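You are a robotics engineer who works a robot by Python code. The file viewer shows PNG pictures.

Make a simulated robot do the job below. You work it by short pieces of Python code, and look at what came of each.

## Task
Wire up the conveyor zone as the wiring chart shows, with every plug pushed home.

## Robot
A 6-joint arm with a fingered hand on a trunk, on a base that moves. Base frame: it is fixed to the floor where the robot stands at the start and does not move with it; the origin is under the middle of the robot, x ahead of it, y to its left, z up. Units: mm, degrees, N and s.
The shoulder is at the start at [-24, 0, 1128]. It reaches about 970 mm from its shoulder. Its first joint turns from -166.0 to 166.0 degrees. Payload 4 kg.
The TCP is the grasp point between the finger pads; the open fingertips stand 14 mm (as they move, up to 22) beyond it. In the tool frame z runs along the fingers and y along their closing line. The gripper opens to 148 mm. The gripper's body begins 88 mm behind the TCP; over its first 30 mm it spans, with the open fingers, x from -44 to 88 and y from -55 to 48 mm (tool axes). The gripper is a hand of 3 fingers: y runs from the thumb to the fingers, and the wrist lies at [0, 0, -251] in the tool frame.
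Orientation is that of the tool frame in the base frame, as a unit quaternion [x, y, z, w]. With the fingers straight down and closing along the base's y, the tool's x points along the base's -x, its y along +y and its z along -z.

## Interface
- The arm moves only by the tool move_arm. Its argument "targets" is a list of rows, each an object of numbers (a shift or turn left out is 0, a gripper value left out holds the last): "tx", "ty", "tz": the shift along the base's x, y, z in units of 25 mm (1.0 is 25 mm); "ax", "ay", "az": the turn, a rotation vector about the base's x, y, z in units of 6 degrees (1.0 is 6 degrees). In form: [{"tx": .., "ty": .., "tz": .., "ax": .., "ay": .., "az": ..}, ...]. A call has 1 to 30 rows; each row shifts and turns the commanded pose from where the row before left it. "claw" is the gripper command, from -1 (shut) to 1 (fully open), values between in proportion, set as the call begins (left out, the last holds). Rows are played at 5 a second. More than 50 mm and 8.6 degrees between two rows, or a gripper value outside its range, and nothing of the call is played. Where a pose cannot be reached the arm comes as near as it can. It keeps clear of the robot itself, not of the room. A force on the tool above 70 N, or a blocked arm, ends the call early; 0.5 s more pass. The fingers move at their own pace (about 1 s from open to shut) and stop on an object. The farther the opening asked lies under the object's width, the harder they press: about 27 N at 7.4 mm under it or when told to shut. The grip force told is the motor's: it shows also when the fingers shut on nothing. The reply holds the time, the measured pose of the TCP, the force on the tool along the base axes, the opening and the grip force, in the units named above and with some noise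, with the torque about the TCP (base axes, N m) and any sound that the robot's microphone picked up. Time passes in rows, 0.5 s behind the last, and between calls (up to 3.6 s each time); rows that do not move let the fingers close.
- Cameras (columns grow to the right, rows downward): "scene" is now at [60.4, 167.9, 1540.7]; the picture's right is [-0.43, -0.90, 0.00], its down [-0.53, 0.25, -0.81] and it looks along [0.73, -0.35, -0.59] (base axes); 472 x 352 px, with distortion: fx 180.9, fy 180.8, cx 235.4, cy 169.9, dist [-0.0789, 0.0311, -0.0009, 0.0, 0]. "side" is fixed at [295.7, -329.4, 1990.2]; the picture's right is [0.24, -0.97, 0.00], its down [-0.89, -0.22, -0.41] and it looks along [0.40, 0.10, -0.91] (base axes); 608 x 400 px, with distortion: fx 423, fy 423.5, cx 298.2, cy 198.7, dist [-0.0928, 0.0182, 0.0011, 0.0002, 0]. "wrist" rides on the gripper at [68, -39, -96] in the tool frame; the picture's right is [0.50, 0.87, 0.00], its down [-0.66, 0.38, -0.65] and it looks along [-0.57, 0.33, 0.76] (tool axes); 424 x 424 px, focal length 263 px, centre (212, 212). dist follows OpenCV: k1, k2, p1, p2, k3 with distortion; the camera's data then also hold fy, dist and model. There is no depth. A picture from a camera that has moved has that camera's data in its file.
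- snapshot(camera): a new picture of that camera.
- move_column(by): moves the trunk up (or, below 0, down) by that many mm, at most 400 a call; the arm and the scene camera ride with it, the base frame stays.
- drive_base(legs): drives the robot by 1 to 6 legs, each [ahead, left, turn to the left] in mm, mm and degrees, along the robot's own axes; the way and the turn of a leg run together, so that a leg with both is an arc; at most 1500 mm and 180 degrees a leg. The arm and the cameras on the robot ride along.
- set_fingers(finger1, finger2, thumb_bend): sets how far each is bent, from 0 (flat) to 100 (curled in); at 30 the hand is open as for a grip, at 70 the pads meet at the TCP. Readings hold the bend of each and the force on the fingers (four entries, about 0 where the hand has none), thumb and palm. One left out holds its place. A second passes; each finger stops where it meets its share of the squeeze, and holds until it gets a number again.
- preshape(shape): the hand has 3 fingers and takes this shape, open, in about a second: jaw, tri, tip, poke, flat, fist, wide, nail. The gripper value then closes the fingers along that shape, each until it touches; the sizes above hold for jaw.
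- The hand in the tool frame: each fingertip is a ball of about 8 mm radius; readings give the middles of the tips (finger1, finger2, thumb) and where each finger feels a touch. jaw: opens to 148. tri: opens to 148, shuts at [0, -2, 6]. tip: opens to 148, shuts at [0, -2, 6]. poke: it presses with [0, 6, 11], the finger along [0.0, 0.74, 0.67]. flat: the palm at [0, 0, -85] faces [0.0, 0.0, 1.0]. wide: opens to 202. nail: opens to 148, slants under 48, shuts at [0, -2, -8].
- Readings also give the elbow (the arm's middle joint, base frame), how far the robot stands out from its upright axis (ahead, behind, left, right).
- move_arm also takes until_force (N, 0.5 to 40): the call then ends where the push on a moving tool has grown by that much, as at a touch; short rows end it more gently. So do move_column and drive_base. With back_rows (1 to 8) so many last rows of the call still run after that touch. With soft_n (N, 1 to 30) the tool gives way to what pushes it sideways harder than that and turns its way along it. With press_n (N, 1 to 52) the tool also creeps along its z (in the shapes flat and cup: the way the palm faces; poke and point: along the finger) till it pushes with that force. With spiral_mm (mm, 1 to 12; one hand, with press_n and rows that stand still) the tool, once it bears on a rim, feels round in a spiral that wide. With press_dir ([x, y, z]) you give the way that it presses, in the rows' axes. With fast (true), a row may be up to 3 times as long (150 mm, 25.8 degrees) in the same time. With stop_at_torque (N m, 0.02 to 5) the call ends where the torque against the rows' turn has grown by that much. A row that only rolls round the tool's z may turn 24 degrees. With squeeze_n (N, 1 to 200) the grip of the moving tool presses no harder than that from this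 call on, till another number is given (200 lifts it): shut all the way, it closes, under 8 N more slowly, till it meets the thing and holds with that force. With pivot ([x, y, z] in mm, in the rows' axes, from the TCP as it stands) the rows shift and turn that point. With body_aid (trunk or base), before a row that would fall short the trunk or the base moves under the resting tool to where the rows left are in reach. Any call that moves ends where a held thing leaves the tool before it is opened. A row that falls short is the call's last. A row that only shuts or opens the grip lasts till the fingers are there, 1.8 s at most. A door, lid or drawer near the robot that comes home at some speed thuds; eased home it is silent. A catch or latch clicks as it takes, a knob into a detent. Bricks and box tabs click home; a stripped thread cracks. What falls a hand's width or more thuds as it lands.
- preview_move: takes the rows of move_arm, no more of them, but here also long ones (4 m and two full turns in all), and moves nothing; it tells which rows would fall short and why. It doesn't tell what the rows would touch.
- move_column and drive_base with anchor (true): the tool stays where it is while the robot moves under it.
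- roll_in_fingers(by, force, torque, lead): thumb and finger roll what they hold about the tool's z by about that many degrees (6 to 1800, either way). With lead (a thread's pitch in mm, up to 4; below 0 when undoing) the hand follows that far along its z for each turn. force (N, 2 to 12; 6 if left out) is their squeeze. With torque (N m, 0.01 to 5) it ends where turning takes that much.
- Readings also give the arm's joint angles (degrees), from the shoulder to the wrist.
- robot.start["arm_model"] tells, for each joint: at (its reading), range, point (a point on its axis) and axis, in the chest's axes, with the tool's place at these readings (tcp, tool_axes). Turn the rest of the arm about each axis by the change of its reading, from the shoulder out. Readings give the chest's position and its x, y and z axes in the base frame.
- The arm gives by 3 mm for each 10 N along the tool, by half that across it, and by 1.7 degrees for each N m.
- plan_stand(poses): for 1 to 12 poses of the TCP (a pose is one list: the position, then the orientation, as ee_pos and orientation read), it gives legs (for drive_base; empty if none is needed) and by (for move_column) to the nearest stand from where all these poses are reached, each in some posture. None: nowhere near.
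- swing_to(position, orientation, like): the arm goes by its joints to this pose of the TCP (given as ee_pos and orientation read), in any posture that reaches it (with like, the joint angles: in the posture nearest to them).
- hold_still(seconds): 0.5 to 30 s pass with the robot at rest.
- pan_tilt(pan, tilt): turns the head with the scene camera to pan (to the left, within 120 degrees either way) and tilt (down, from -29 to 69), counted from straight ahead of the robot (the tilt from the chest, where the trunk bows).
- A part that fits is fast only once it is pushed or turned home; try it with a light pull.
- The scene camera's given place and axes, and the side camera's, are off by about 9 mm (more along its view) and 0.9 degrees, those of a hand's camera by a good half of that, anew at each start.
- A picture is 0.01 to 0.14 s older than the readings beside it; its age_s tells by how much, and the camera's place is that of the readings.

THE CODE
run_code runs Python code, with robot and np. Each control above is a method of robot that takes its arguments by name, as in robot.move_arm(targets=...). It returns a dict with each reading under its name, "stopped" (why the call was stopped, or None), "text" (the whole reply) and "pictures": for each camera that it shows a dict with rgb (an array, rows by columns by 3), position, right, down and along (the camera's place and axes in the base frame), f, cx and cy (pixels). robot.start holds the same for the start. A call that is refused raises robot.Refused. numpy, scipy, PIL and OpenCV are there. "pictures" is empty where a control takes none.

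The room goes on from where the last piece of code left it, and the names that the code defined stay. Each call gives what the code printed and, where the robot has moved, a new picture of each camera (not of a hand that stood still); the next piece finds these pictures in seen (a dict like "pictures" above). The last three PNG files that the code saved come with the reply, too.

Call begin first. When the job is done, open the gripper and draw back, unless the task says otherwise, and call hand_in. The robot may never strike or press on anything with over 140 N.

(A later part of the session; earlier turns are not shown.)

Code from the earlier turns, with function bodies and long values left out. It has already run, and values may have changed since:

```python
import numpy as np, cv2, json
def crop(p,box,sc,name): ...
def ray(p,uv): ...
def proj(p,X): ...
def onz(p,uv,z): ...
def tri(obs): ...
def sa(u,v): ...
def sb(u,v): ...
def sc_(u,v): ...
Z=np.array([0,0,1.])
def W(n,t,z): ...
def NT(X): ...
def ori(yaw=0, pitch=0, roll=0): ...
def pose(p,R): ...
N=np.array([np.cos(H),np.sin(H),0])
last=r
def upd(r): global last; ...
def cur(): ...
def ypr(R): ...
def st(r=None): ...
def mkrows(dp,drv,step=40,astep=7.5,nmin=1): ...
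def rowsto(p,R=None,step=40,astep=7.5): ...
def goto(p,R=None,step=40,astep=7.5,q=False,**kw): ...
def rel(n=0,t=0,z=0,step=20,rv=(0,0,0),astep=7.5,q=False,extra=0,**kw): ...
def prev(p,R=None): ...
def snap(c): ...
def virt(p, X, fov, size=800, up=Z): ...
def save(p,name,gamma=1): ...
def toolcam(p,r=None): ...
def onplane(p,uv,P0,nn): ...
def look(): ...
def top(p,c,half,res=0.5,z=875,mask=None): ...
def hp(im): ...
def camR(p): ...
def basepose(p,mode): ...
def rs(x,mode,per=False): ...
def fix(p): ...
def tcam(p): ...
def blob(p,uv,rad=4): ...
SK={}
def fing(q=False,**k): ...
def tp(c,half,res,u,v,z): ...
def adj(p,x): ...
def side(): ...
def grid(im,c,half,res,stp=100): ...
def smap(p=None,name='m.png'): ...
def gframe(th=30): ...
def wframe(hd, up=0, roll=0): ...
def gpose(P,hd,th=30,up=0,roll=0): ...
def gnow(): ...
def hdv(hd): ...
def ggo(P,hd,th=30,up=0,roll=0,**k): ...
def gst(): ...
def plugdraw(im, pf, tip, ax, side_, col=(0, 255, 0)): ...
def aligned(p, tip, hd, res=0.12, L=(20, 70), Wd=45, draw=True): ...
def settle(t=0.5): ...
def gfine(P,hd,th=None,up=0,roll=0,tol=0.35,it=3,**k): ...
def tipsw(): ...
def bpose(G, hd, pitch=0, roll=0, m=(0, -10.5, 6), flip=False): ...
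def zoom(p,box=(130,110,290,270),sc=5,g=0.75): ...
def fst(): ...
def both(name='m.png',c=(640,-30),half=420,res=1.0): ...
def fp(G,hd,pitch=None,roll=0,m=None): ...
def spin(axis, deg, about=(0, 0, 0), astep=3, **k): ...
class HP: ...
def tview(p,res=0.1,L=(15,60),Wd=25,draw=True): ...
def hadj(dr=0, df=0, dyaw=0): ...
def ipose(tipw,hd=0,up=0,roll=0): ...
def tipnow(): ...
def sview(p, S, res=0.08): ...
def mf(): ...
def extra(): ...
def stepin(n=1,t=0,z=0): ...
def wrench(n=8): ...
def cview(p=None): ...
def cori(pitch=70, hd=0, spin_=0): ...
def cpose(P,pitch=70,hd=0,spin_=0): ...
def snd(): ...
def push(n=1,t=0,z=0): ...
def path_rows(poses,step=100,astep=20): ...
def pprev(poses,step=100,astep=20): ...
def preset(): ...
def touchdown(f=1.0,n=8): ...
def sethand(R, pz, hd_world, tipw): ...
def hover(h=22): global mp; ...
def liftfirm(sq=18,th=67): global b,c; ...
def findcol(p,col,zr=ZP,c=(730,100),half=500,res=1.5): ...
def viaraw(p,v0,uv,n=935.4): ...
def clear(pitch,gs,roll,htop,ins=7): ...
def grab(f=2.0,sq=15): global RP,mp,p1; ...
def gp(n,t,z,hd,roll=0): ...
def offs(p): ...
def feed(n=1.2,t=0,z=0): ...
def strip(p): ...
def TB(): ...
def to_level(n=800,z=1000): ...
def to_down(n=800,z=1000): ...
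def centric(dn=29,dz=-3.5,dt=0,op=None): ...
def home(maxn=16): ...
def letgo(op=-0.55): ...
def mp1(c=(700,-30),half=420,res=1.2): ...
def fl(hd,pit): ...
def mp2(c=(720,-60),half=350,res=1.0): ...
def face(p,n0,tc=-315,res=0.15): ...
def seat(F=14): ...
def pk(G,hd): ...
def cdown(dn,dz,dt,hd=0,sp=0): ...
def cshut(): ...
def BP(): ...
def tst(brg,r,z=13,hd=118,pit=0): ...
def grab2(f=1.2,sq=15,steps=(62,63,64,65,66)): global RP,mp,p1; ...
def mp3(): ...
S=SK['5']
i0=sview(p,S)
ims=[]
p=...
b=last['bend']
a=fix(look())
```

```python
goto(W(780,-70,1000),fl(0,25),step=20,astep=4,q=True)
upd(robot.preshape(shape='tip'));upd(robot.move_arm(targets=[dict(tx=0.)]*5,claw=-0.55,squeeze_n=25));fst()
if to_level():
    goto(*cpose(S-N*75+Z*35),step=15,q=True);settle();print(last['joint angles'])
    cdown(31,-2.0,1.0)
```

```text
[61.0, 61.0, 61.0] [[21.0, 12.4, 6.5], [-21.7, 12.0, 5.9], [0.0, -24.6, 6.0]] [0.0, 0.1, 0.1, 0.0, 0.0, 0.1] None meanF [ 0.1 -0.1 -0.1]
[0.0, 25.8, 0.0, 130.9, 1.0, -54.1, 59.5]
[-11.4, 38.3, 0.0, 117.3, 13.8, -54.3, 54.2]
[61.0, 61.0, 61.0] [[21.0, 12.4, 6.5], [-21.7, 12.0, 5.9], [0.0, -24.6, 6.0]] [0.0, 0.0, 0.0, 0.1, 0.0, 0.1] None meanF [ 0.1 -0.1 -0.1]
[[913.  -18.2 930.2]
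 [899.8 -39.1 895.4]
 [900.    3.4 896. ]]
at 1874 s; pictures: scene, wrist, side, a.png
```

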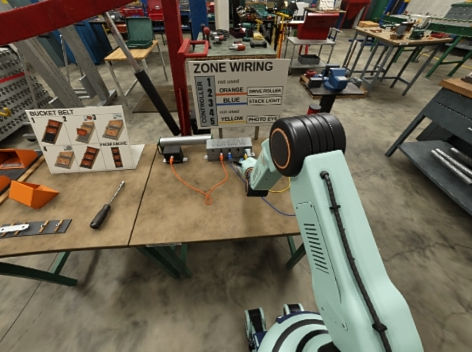

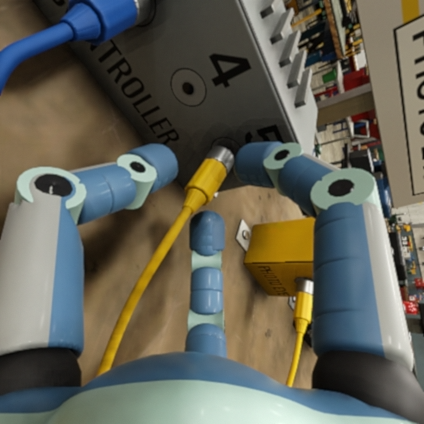

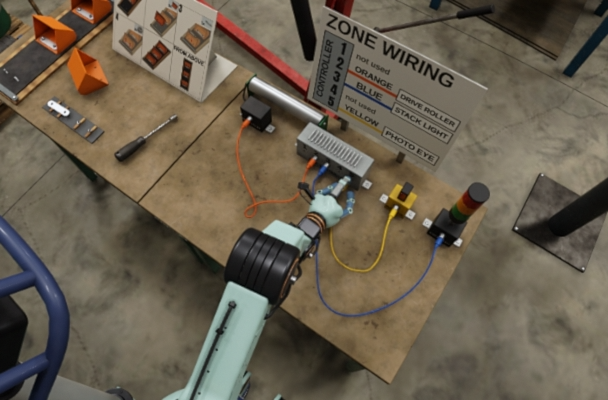

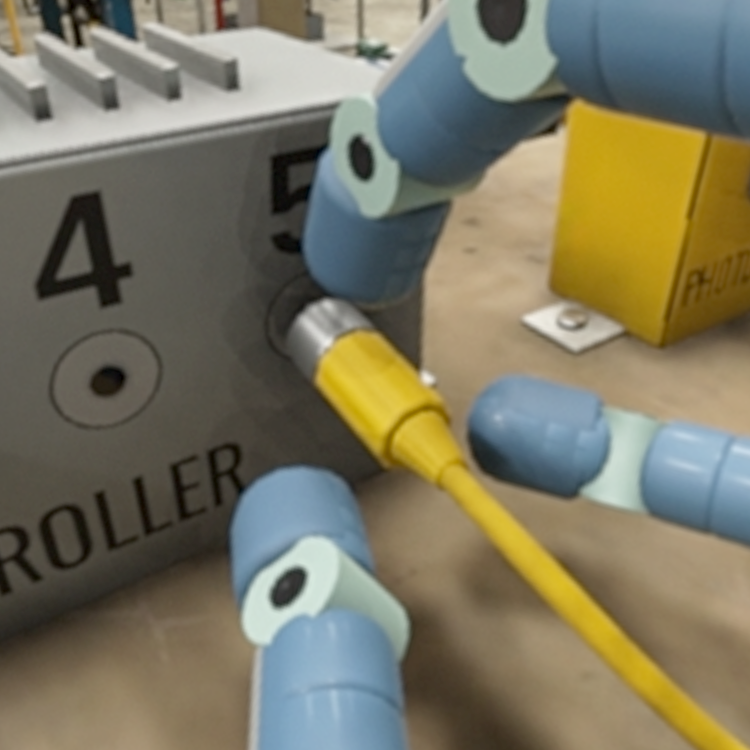

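```python
rel(z=1.5,step=1,q=True);cshut()
if min(last['finger forces'][i] for i in(0,1,4))>12 and np.hypot(*mf()[1:])<5:
    push(1.0,0,1.2)
    ok=home();print(ok)
    if ok: seat(12);letgo()
```

```text
[69.0, 68.0, 67.0] [[9.4, 5.0, 4.6], [-11.2, 6.8, 5.6], [0.1, -12.5, 5.3]] [22.7, 23.3, 0.0, 0.1, 23.6, 0.1] [[5.5, 3.0, 9.3], [-7.6, 4.0, 4.4], [-1.8, -6.8, 4.8]] meanF [ 1.  -0.1  2.9]
24.4 [-31.7   1.1  -0.3]
F [ 1.1 -0.2  2.8] Q tcp [   9.6 -107.2   13.3] Q about socket [13.2 -2.4 19.4]
F [0.6 0.1 1. ] tcp [897.7 -18.8 913.8] tips [902.3 -19.4 911. ] ff [19.6, 24.5, 24.8] []
F [-1.9  0.7  1.9] tcp [897.7 -18.8 913.6] tips [902.3 -19.4 910.8] ff [21.0, 24.5, 25.0] []
F [-4.3  0.   2.3] tcp [899.1 -17.9 913.6] tips [903.4 -18.1 910.5] ff [20.8, 25.2, 25.6] []
F [-6.4 -0.3  2.8] tcp [899.3 -17.6 913.5] tips [903.6 -17.8 910.4] ff [20.8, 25.0, 25.5] []
F [-8.7 -0.7  2.5] tcp [899.7 -17.2 914. ] tips [904.  -17.2 910.6] ff [21.6, 25.4, 26.4] []
F [-10.5  -0.7   2.7] tcp [900.3 -17.3 914.1] tips [904.1 -17.  911. ] ff [21.6, 25.6, 27.1] []
F [-11.3  -0.6   2.6] tcp [901.2 -16.4 914.2] tips [904.8 -16.  911.5] ff [21.2, 25.6, 27.1] []
F [-11.2  -1.1   3.4] tcp [902.5 -18.5 913.5] tips [906.1 -18.1 910.8] ff [21.4, 25.6, 27.0] []
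F [-10.2  -0.6   3.5] tcp [904.9 -17.6 914. ] tips [908.7 -17.  911.5] ff [22.1, 25.9, 27.9] ['heard: snap']
F [-11.4  -1.1   3.8] tcp [904.5 -18.5 914. ] tips [908.2 -18.3 911.2] ff [21.0, 26.2, 28.0] []
F [-13.3  -1.2   3.6] tcp [904.6 -18.6 914. ] tips [908.4 -18.3 911.2] ff [21.5, 26.2, 28.3] []
F [-15.   -1.1   3.8] tcp [904.9 -18.6 914.1] tips [908.1 -18.  911.3] ff [21.7, 26.6, 28.0] []
F [-17.3  -2.6   4.6] tcp [906.8 -18.4 915.9] tips [910.1 -18.4 913. ] ff [26.0, 26.3, 24.0] []
F [-13.7  -1.2   3.6] tcp [906.7 -18.5 915.9] tips [910.  -18.6 913. ] ff [25.1, 25.6, 24.2] []
F [-11.2  -1.4   3.3] tcp [906.6 -18.6 915.9] tips [909.9 -18.6 913. ] ff [24.9, 25.5, 23.9] []
F [-8.8 -1.8  3.3] tcp [906.4 -18.5 915.9] tips [909.7 -18.9 912.9] ff [24.6, 25.2, 23.6] []
F [-4.7 -1.6  2.9] tcp [904.1 -18.2 915.6] tips [907.5 -18.3 912.7] ff [24.0, 24.9, 23.0] []
F [-2.6 -1.7  2.3] tcp [904.  -18.2 915.7] tips [907.4 -18.2 912.8] ff [23.8, 24.8, 22.6] []
F [-0.3 -0.7  2.6] tcp [903.8 -18.4 915.7] tips [908.1 -17.8 912.8] ff [22.7, 24.0, 23.9] []
F [ 2.4 -0.9  2.8] tcp [903.7 -18.4 915.6] tips [908.  -17.8 912.7] ff [22.4, 23.7, 23.5] []
F [ 6.2 -0.5  2.3] tcp [904.9 -18.2 913.9] tips [909.2 -17.6 911. ] ff [21.4, 23.0, 22.9] []
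F [ 0.2 -2.1  3. ] tcp [905.1 -17.8 914.1] tips [909.1 -17.7 911.4] ff [22.9, 24.1, 22.6] []
True
F [-1.8 -0.8  1.2] tcp [904.7 -18.1 914.7] tips [908.8 -17.6 911.4] ff [20.2, 23.8, 24.0] []
F [-4.3 -0.7  2. ] tcp [904.8 -18.2 914.6] tips [908.4 -17.7 911.5] ff [21.1, 23.7, 24.6] []
F [-8.7  0.   2.4] tcp [905.  -18.2 914.8] tips [908.6 -17.7 911.7] ff [22.1, 24.3, 25.8] []
F [-13.3  -1.9   0.5] tcp [905.9 -18.3 915. ] tips [909.5 -17.8 911.9] ff [21.4, 25.3, 26.0] []
F [-11.5  -2.    0.1] tcp [905.8 -18.3 915. ] tips [909.4 -17.8 911.9] ff [21.0, 25.3, 25.8] []
F [-6.6 -0.6  0.2] tcp [905.6 -18.4 914.8] tips [909.2 -17.9 911.7] ff [20.1, 24.4, 26.2] []
F [-2.6 -0.1 -0.2] tcp [905.  -19.3 914.1] tips [909.  -18.5 910.8] ff [18.9, 23.7, 25.8] []
[61.0, 61.0, 60.0] [[21.2, 12.3, 5.5], [-21.7, 12.1, 6.0], [0.3, -24.8, 5.6]] [0.0, 0.0, 0.0, 0.1, 0.1, 0.0] None meanF [-0.8  0.  -0. ]
[]
at 1928 s; pictures: scene, wrist, side, a.png
```

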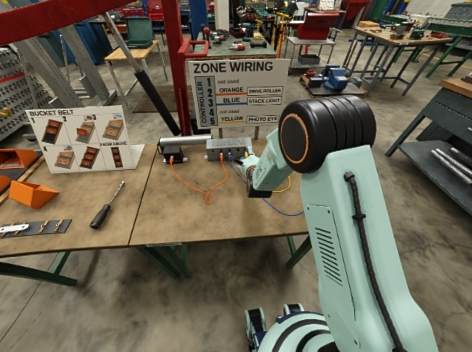

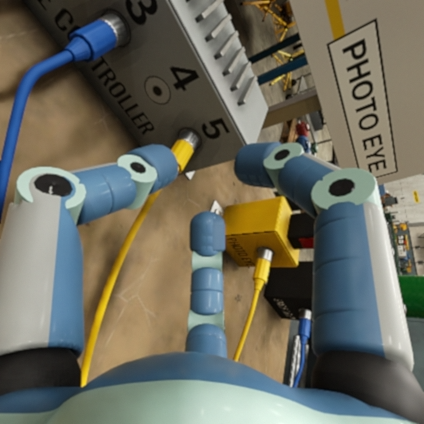

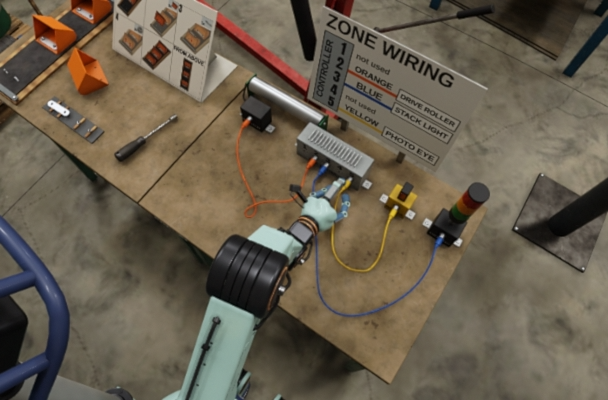

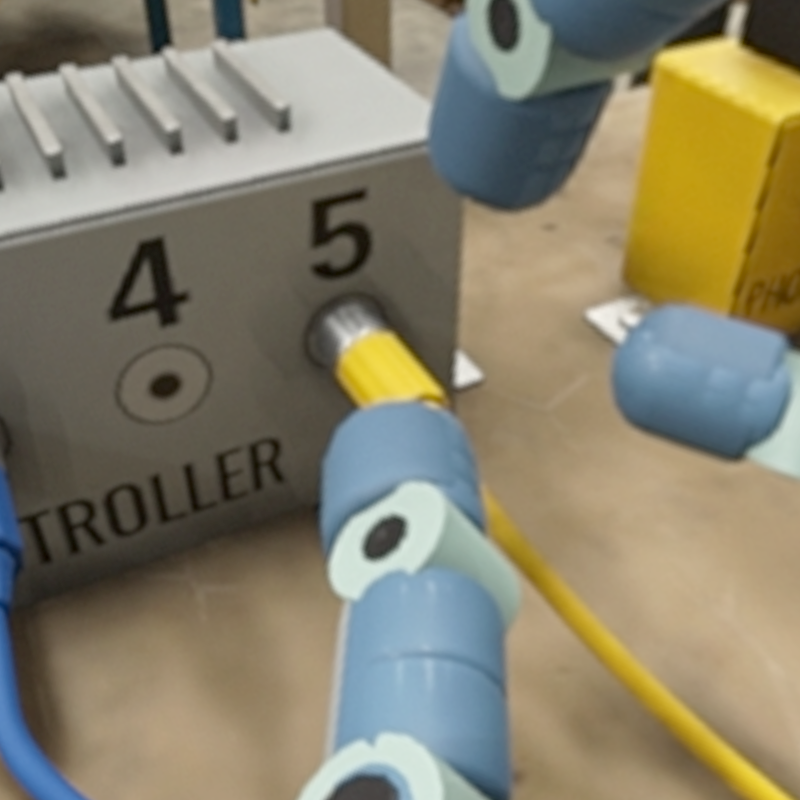

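```python
def chk(k,n=862,dt=-25,pit=10,z=990):
    X=np.array(SK[k]);goto(W(n,NT(X)[1]+dt,z),fl(0,pit),step=20,astep=4,q=True,until_force=None) if False else goto(W(n,NT(X)[1]+dt,z),fl(0,pit),step=20,astep=4,q=True)
    settle();a=fix(look());im=aligned(a,X+N*10,0,res=0.1,L=(10,60),Wd=25,draw=False)[0].copy()
    cv2.putText(im,k,(10,680),0,1,(255,255,255),2);return im
if to_down():
    ims=[chk('5'),chk('eye')]
    goto(W(830,-250,990),fl(0,14),step=20,astep=4,q=True)
    ims.append(chk('stack',855,-20,14,975))
    goto(W(800,-250,1020),fl(0,14),step=20,astep=4,q=True)
    save(np.hstack(ims),'a.png');print(list(SK))
```

```text
[0.1, 20.7, 0.0, 103.6, -0.6, 22.8, 61.2]
['1', '2', '3', '4', '5', 'drive', 'eye', 'stack']
at 1945 s; pictures: scene, wrist, side, a.png
```

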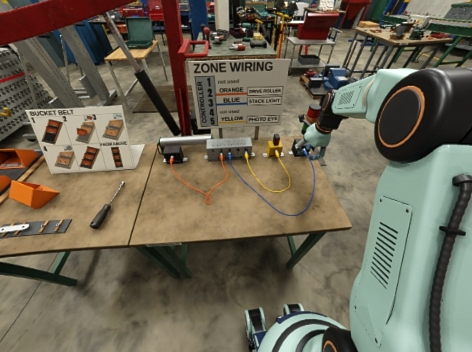

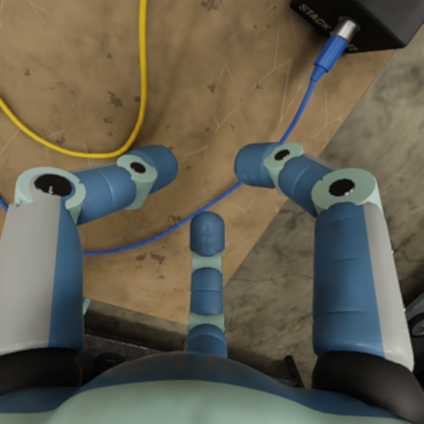

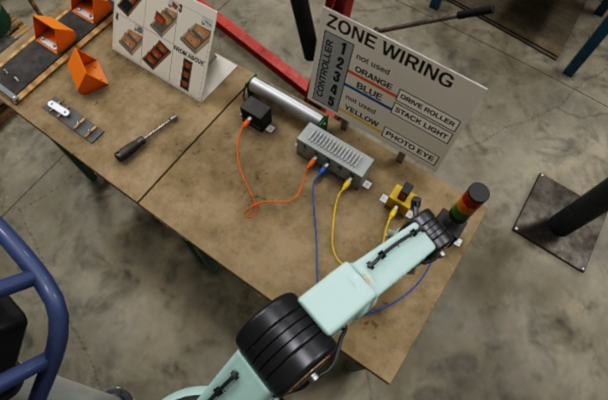

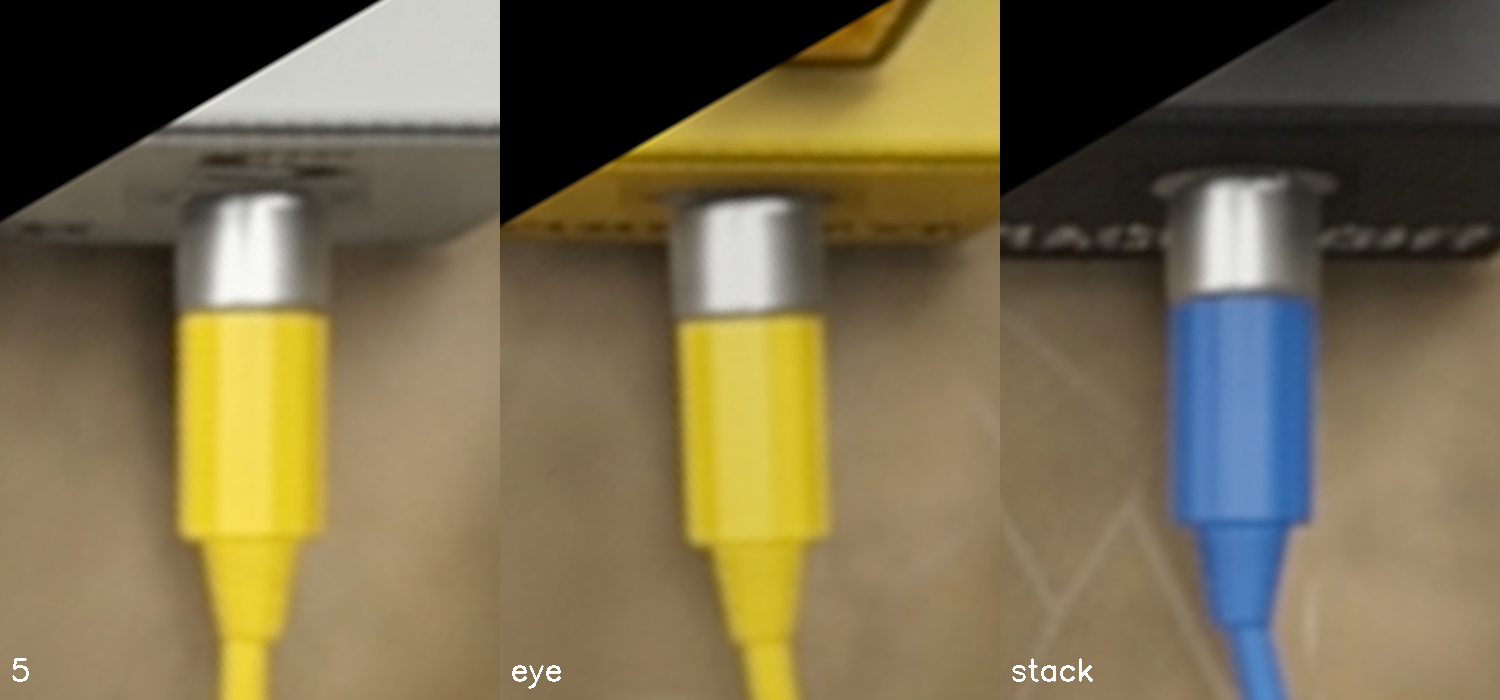

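```python
def chk2(k,ncam=930,z=962,pit=18):
    X=np.array(SK[k]);R_=fl(0,pit);off=NT(R_.apply([68,-39,-96]))
    goto(W(ncam-off[0]-30,NT(X)[1]-off[1],z+20),R_,step=20,astep=4,q=True)
    goto(W(ncam-off[0],NT(X)[1]-off[1],z),R_,step=5,astep=4,q=True,until_force=3);settle()
    ps=[fix(look()) for i in range(3)];print(k,NT(ps[0]['position']))
    a=dict(ps[0]);a['rgb']=np.mean([p['rgb'] for p in ps],0).astype(np.uint8)
    im=aligned(a,X+N*10,0,res=0.06,L=(0,36),Wd=15,draw=False)[0].copy()
    cv2.putText(im,k,(10,580),0,1,(255,255,255),2);rel(n=-30,z=20,step=10,q=True);return im
ims=[chk2('eye'),chk2('5')];save(np.hstack(ims),'a.png')
```

```text
eye [ 928.3 -172.5 1081.8]
5 [ 931.1  -23.7 1083.3]
at 1959 s; pictures: scene, wrist, side, a.png
```

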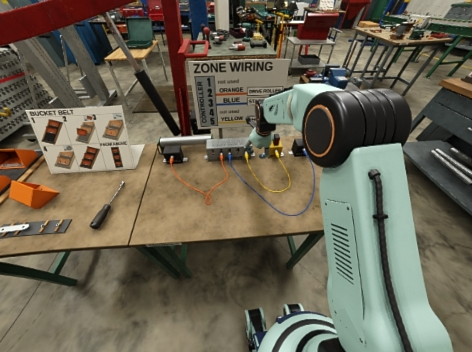

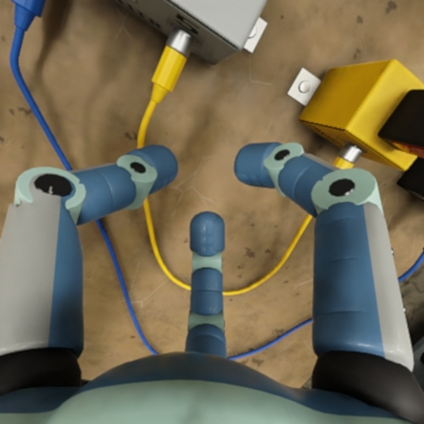

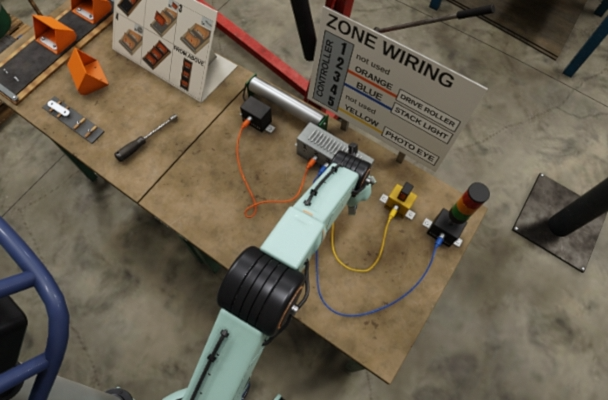

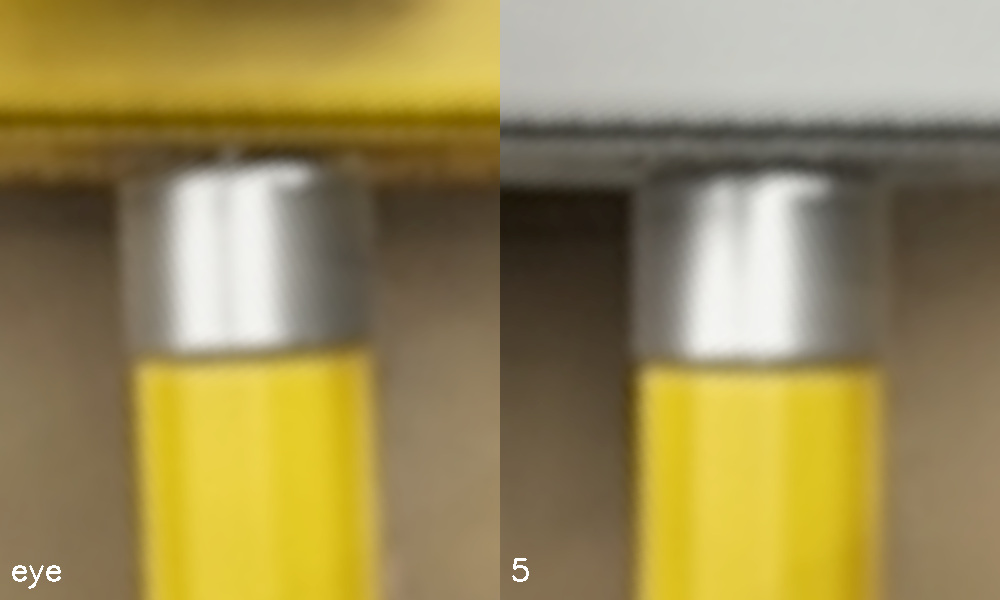

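```python
S=SK['eye']
if to_level():
    goto(*cpose(S-N*75+Z*35),step=15,q=True);settle()
    cdown(25,0.0,0.0)
    if not last['stopped'] and np.linalg.norm(mf())<2:
        cshut();seat(15);letgo()
```

```text
[0.3, 26.3, 0.0, 130.8, -0.3, -54.8, 60.4]
[61.0, 61.0, 60.0] [[21.0, 11.9, 6.2], [-21.7, 12.1, 6.0], [-0.4, -26.2, 4.6]] [0.0, 0.1, 0.0, 0.0, 0.0, 0.1] None meanF [ 0.  -0.1 -0.1]
[[ 919.2 -168.1  932.5]
 [ 906.3 -189.4  897.9]
 [ 904.9 -145.5  897.9]]
[69.0, 68.0, 67.0] [[9.8, 4.5, 5.6], [-10.5, 6.4, 4.9], [0.2, -12.3, 5.5]] [21.5, 22.3, 0.1, 0.0, 20.5, 0.0] [[6.1, 3.2, 8.3], [-6.0, 3.9, 4.8], [-0.1, -7.2, 4.3]] meanF [ 2.8 -0.4  1.9]
24.8 [-24.5   1.4   1.3]
F [ 2.9 -0.6  1.7] Q tcp [-11.3 -90.3 -26.7] Q about socket [ -7.3 -29.2 -11.2]
F [-1.8  0.1  0.6] tcp [ 906.9 -169.2  913.6] tips [ 911.7 -169.   911.3] ff [19.4, 22.2, 20.1] []
F [-4.   0.4  0.3] tcp [ 907.2 -169.2  913.9] tips [ 911.4 -169.1  911.8] ff [20.7, 23.9, 22.5] []
F [-6.4 -0.7  0.5] tcp [ 907.3 -168.9  914.1] tips [ 911.4 -169.   911.5] ff [21.1, 24.7, 22.5] []
F [-9.1  0.5  0.2] tcp [ 907.7 -169.6  914.2] tips [ 911.7 -169.8  912. ] ff [21.8, 24.7, 23.3] []
F [-13.2  -0.2   0.7] tcp [ 908.  -169.5  914.2] tips [ 912.  -169.7  912. ] ff [22.7, 25.8, 24.1] []
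F [-17.1  -0.3   1. ] tcp [ 908.2 -169.5  914.3] tips [ 912.2 -169.7  912.1] ff [24.5, 26.3, 25.5] []
F [-13.7  -0.6   0.8] tcp [ 908.1 -169.4  914.1] tips [ 912.1 -169.7  911.9] ff [23.7, 26.3, 24.9] []
F [-11.2   0.8   0.5] tcp [ 908.  -169.8  914. ] tips [ 912.  -169.9  912. ] ff [24.2, 25.5, 24.9] []
F [-7.5 -0.3 -1.4] tcp [ 907.8 -169.4  914.2] tips [ 911.9 -169.5  912.4] ff [21.3, 25.6, 23.6] []
F [-4.9  0.9 -0.2] tcp [ 907.5 -169.7  913.9] tips [ 911.6 -169.8  912.1] ff [21.7, 25.0, 23.3] []
F [-2.9  0.4 -1.9] tcp [ 907.4 -169.7  914.2] tips [ 911.5 -169.8  912.4] ff [20.1, 25.1, 23.1] []
[61.0, 61.0, 60.0] [[22.4, 12.1, 5.4], [-20.6, 10.7, 5.5], [0.1, -24.8, 6.4]] [0.0, 0.0, 0.1, 0.0, 0.1, 0.0] None meanF [-0.7  0.  -0.1]
[]
at 2003 s; pictures: scene, wrist, side, a.png
```

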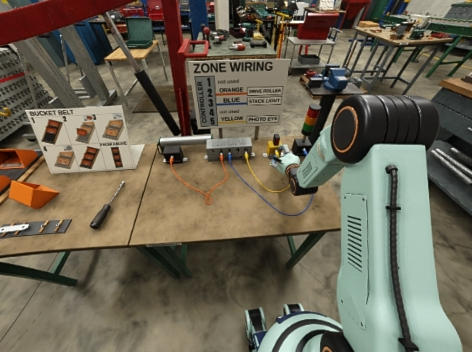

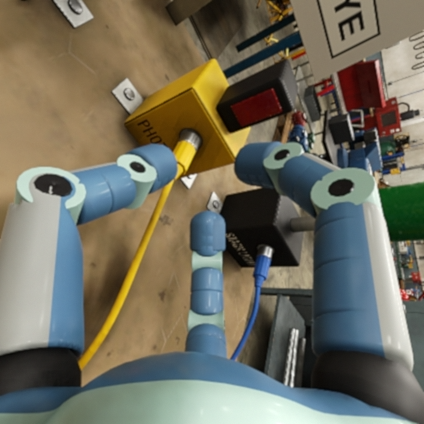

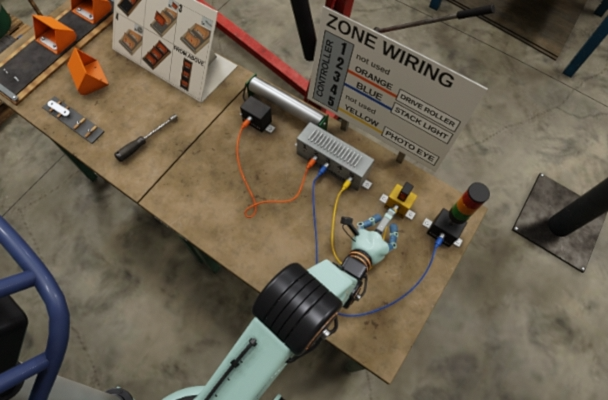

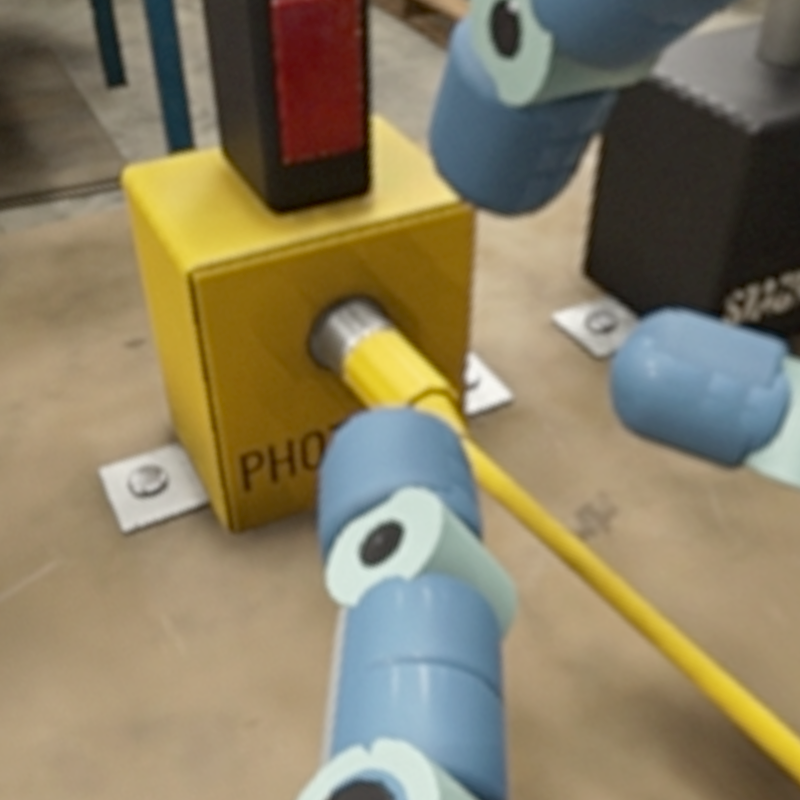

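```python
ims=[]
if to_down():
    ims.append(chk2('eye'))
    goto(W(780,-100,1020),fl(0,15),step=25,astep=4,q=True)
    upd(robot.drive_base(legs=[[0,290,0]]));print(TB())
    for k in('3','2'):ims.append(chk2(k))
    goto(W(830,300,1010),fl(0,18),step=25,astep=4,q=True)
    ims.append(chk2('drive',ncam=928,z=975))
    save(np.hstack(ims),'a.png')
```

```text
[0.3, 20.8, 0.0, 102.9, 0.6, 23.4, 59.5]
eye [ 930.2 -172.3 1082.3]
179.97616151742918
3 [ 928.8   56.6 1084.5]
2 [ 932.6   98.4 1084. ]
drive [ 928.   337.  1097.1]
at 2043 s; pictures: scene, wrist, side, a.png
```

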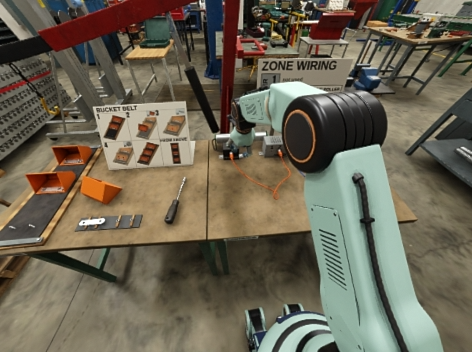

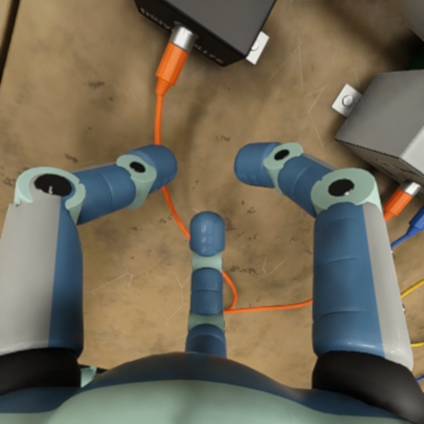

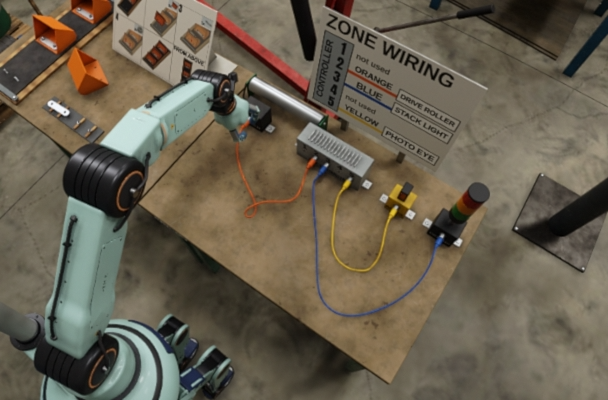

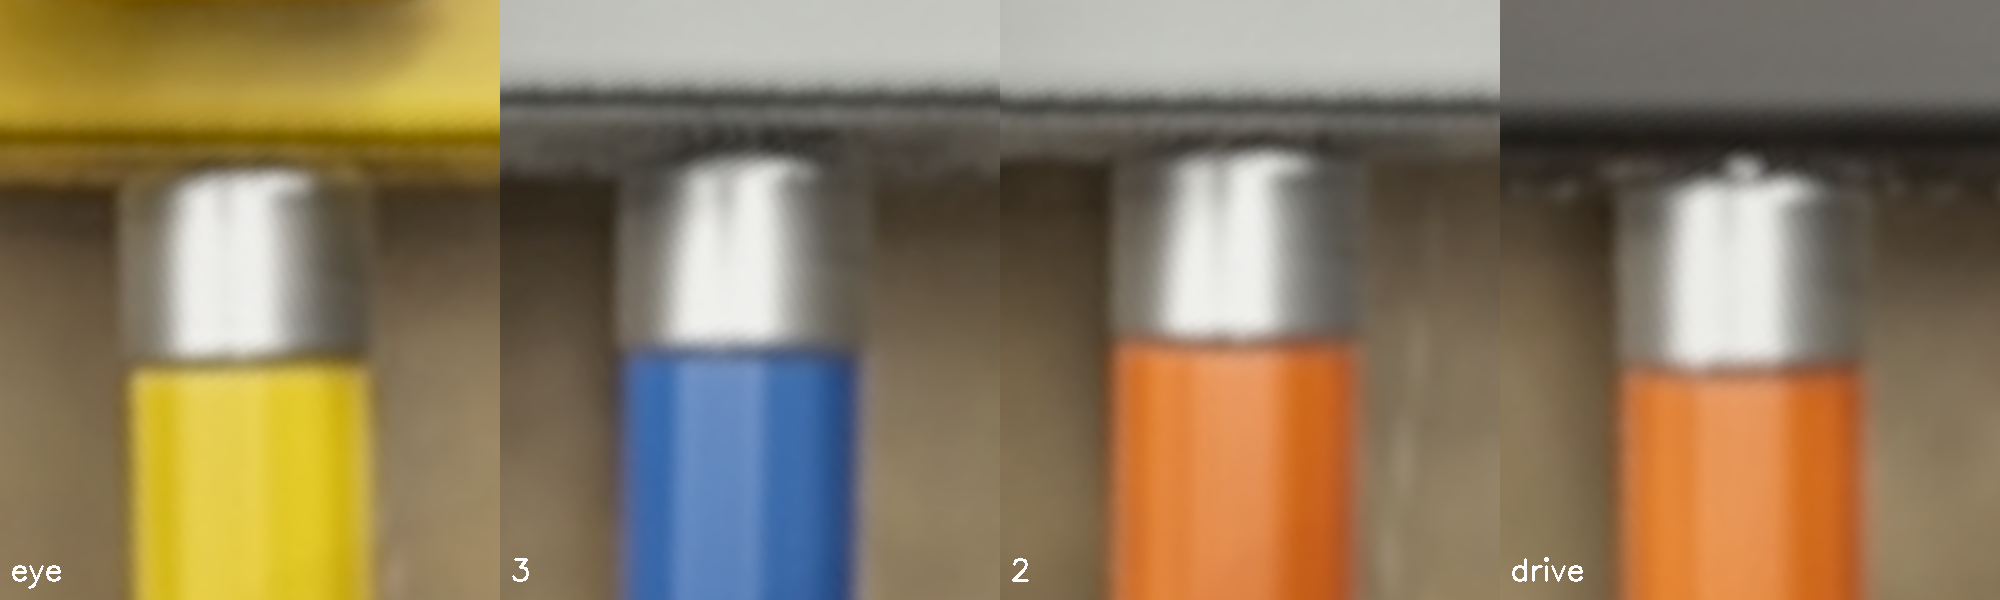

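```python
S=np.array(SK['drive']);print(NT(S))
goto(W(790,260,1020),fl(0,18),step=25,astep=4,q=True)
upd(robot.drive_base(legs=[[0,90,0]]));print(TB())
if to_level():
    goto(*cpose(S-N*75+Z*35),step=15,q=True);settle()
    cdown(26,-0.5,0.0)
    if not last['stopped'] and np.linalg.norm(mf())<2:
        cshut();seat(15);letgo()
```

```text
[936.5 340.6 910.6]
271.1834593996671
[0.5, 26.7, 0.0, 130.5, -0.2, -55.1, 60.3]
[61.0, 61.0, 60.0] [[22.4, 12.1, 5.4], [-20.6, 10.7, 5.5], [0.1, -24.8, 6.4]] [0.1, 0.0, 0.0, 0.0, 0.1, 0.0] None meanF [0.1 0.2 0.1]
[[918.1 343.5 932.5]
 [905.4 323.2 896.8]
 [906.1 364.3 896.7]]
[68.0, 68.0, 67.0] [[10.5, 5.8, 5.0], [-10.6, 6.9, 4.8], [-0.1, -11.3, 3.8]] [22.7, 21.9, 0.0, 0.1, 20.1, 0.0] [[7.0, 3.9, 8.2], [-7.5, 3.9, 4.3], [0.3, -6.0, 3.8]] meanF [ 2.2 -0.   2.8]
25.0 [-27.7   0.9  -0.3]
F [2.6 0.1 2.9] Q tcp [  -6.6 -120.6   23.3] Q about socket [ -2.5 -23.8  18. ]
F [-1.5  0.1  3.6] tcp [904.7 342.1 911.8] tips [909.1 341.7 910.4] ff [23.5, 23.0, 19.8] []
F [-3.4  0.3  2.4] tcp [904.4 342.1 911.7] tips [908.8 341.6 910.3] ff [22.6, 23.6, 20.0] []
F [-7.6  0.7  2.4] tcp [904.7 342.1 912. ] tips [909.3 341.8 910.1] ff [23.6, 24.7, 20.8] []
F [-10.1   1.    0.6] tcp [906.1 341.1 913.1] tips [910.6 340.8 911.2] ff [23.4, 25.5, 21.5] []
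F [-14.4  -1.1   0.1] tcp [906.3 341.6 913.2] tips [910.9 341.2 911.3] ff [24.3, 26.8, 21.5] []
F [-18.3  -0.2   2.5] tcp [906.5 341.5 913.2] tips [910.2 341.  911.4] ff [26.2, 25.8, 25.2] []
F [-14.8   0.7   2. ] tcp [906.3 341.4 913.1] tips [910.1 340.9 911.3] ff [25.4, 25.3, 25.1] []
F [-12.9  -1.    0.9] tcp [906.2 341.6 913.2] tips [910.  341.1 911.4] ff [24.1, 26.0, 24.4] []
F [-8.6  0.3  1.7] tcp [906.  341.5 913.1] tips [909.9 341.  911.8] ff [24.5, 25.0, 24.2] []
F [-4.  -0.1  1.5] tcp [906.4 342.3 912.3] tips [910.3 341.8 911. ] ff [24.1, 24.8, 23.6] []
F [-2.  -0.1  0.5] tcp [906.4 342.2 912.5] tips [910.3 341.7 911.2] ff [22.5, 24.4, 22.8] []
[61.0, 61.0, 61.0] [[22.5, 11.8, 6.2], [-21.1, 12.7, 5.8], [-0.3, -25.8, 5.5]] [0.0, 0.0, 0.0, 0.0, 0.1, 0.0] None meanF [-0.9  0.1  0.2]
[]
at 2086 s; pictures: scene, wrist, side, a.png
```

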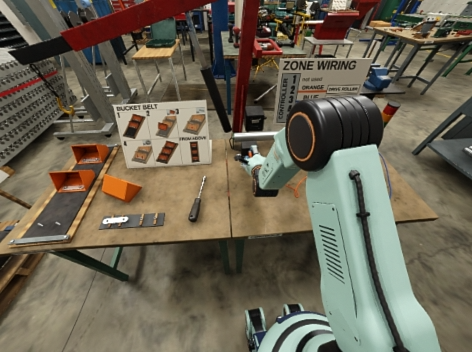

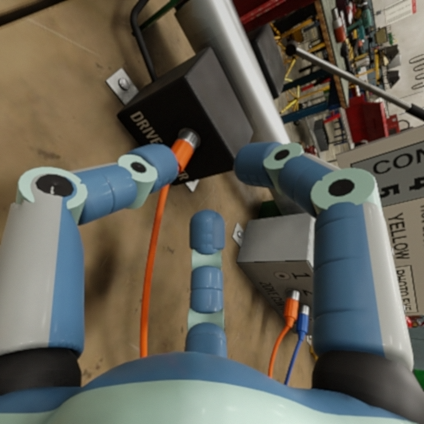

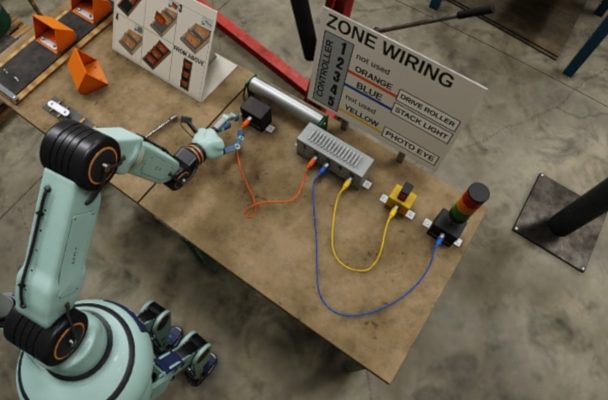

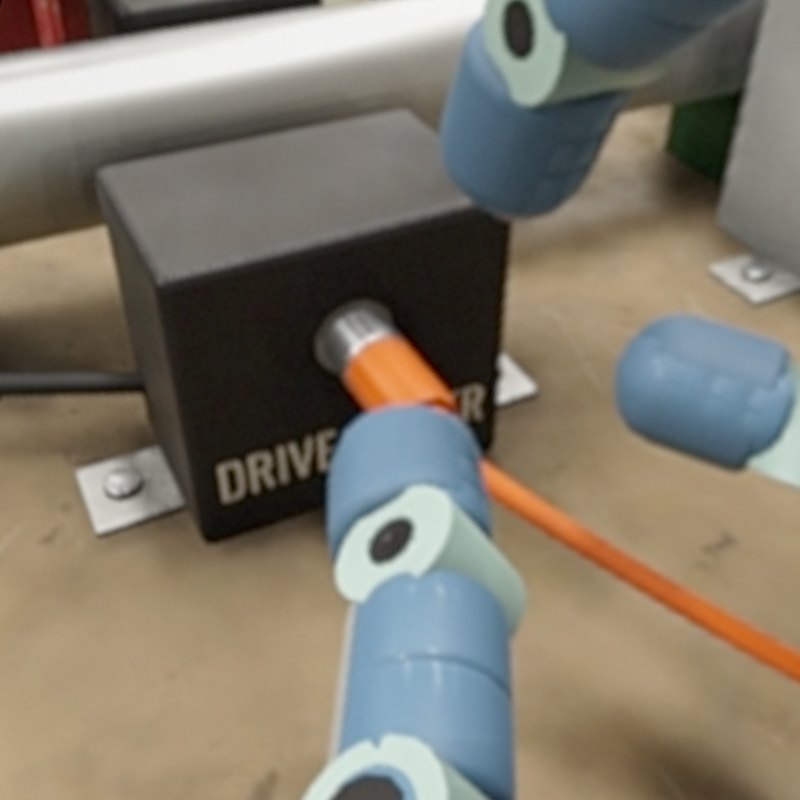

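```python
if to_down():
    save(chk2('drive',ncam=928,z=975),'a.png')
    goto(W(700,270,1130),fl(0,5),step=25,astep=4,q=True)
    upd(robot.preshape(shape='jaw'));upd(robot.move_arm(targets=[dict(tx=0.)]*6,claw=1))
    upd(robot.drive_base(legs=[[-230,0,0]]));upd(robot.pan_tilt(pan=-22,tilt=40));settle(3);st()
    save(np.hstack([zoom(side(),(200,0,520,340),3,.9)]),'b.png')
```

```text
[0.0, 21.5, 0.0, 102.3, -1.7, 23.6, 61.8]
drive [ 925.2  336.5 1099.1]
t 2108.6 ntz [ 469.5  267.3 1131.5] ypr [-179.8   -5.1   -0.1] F [ 0.4  0.1 -0.6] Tq [ -2.  32. -30.] w 147.3 gf 0.1 stop None {}
at 2109 s; pictures: scene, wrist, side, a.png, b.png
```

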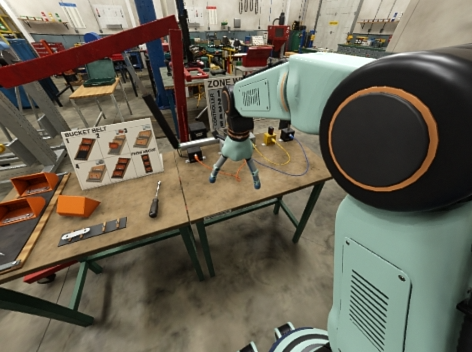

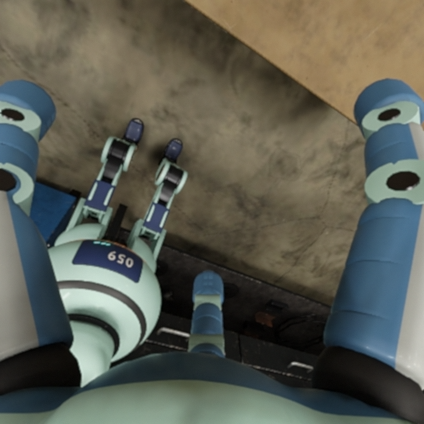

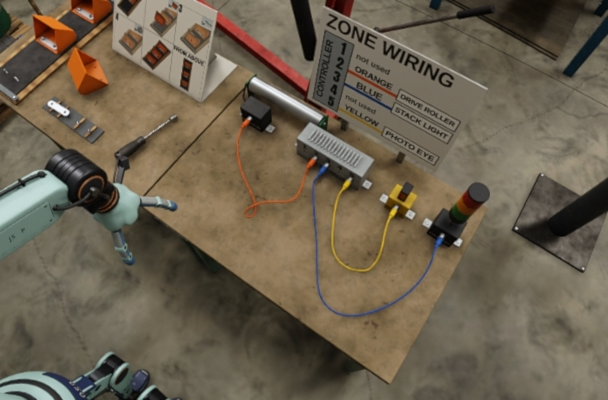

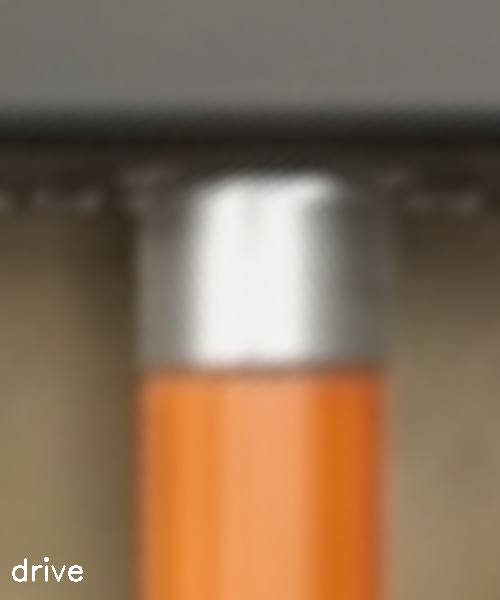

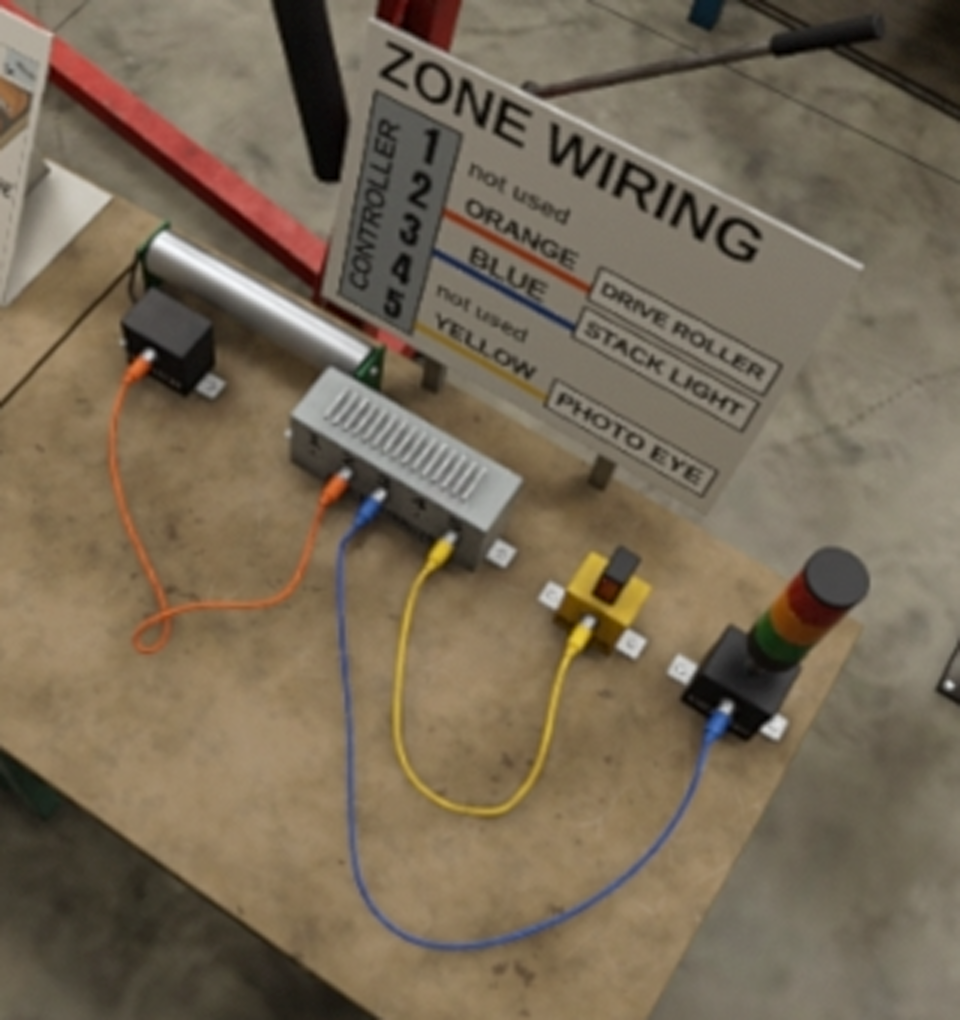

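Request:
hand_in()

```text
Handed in.
```

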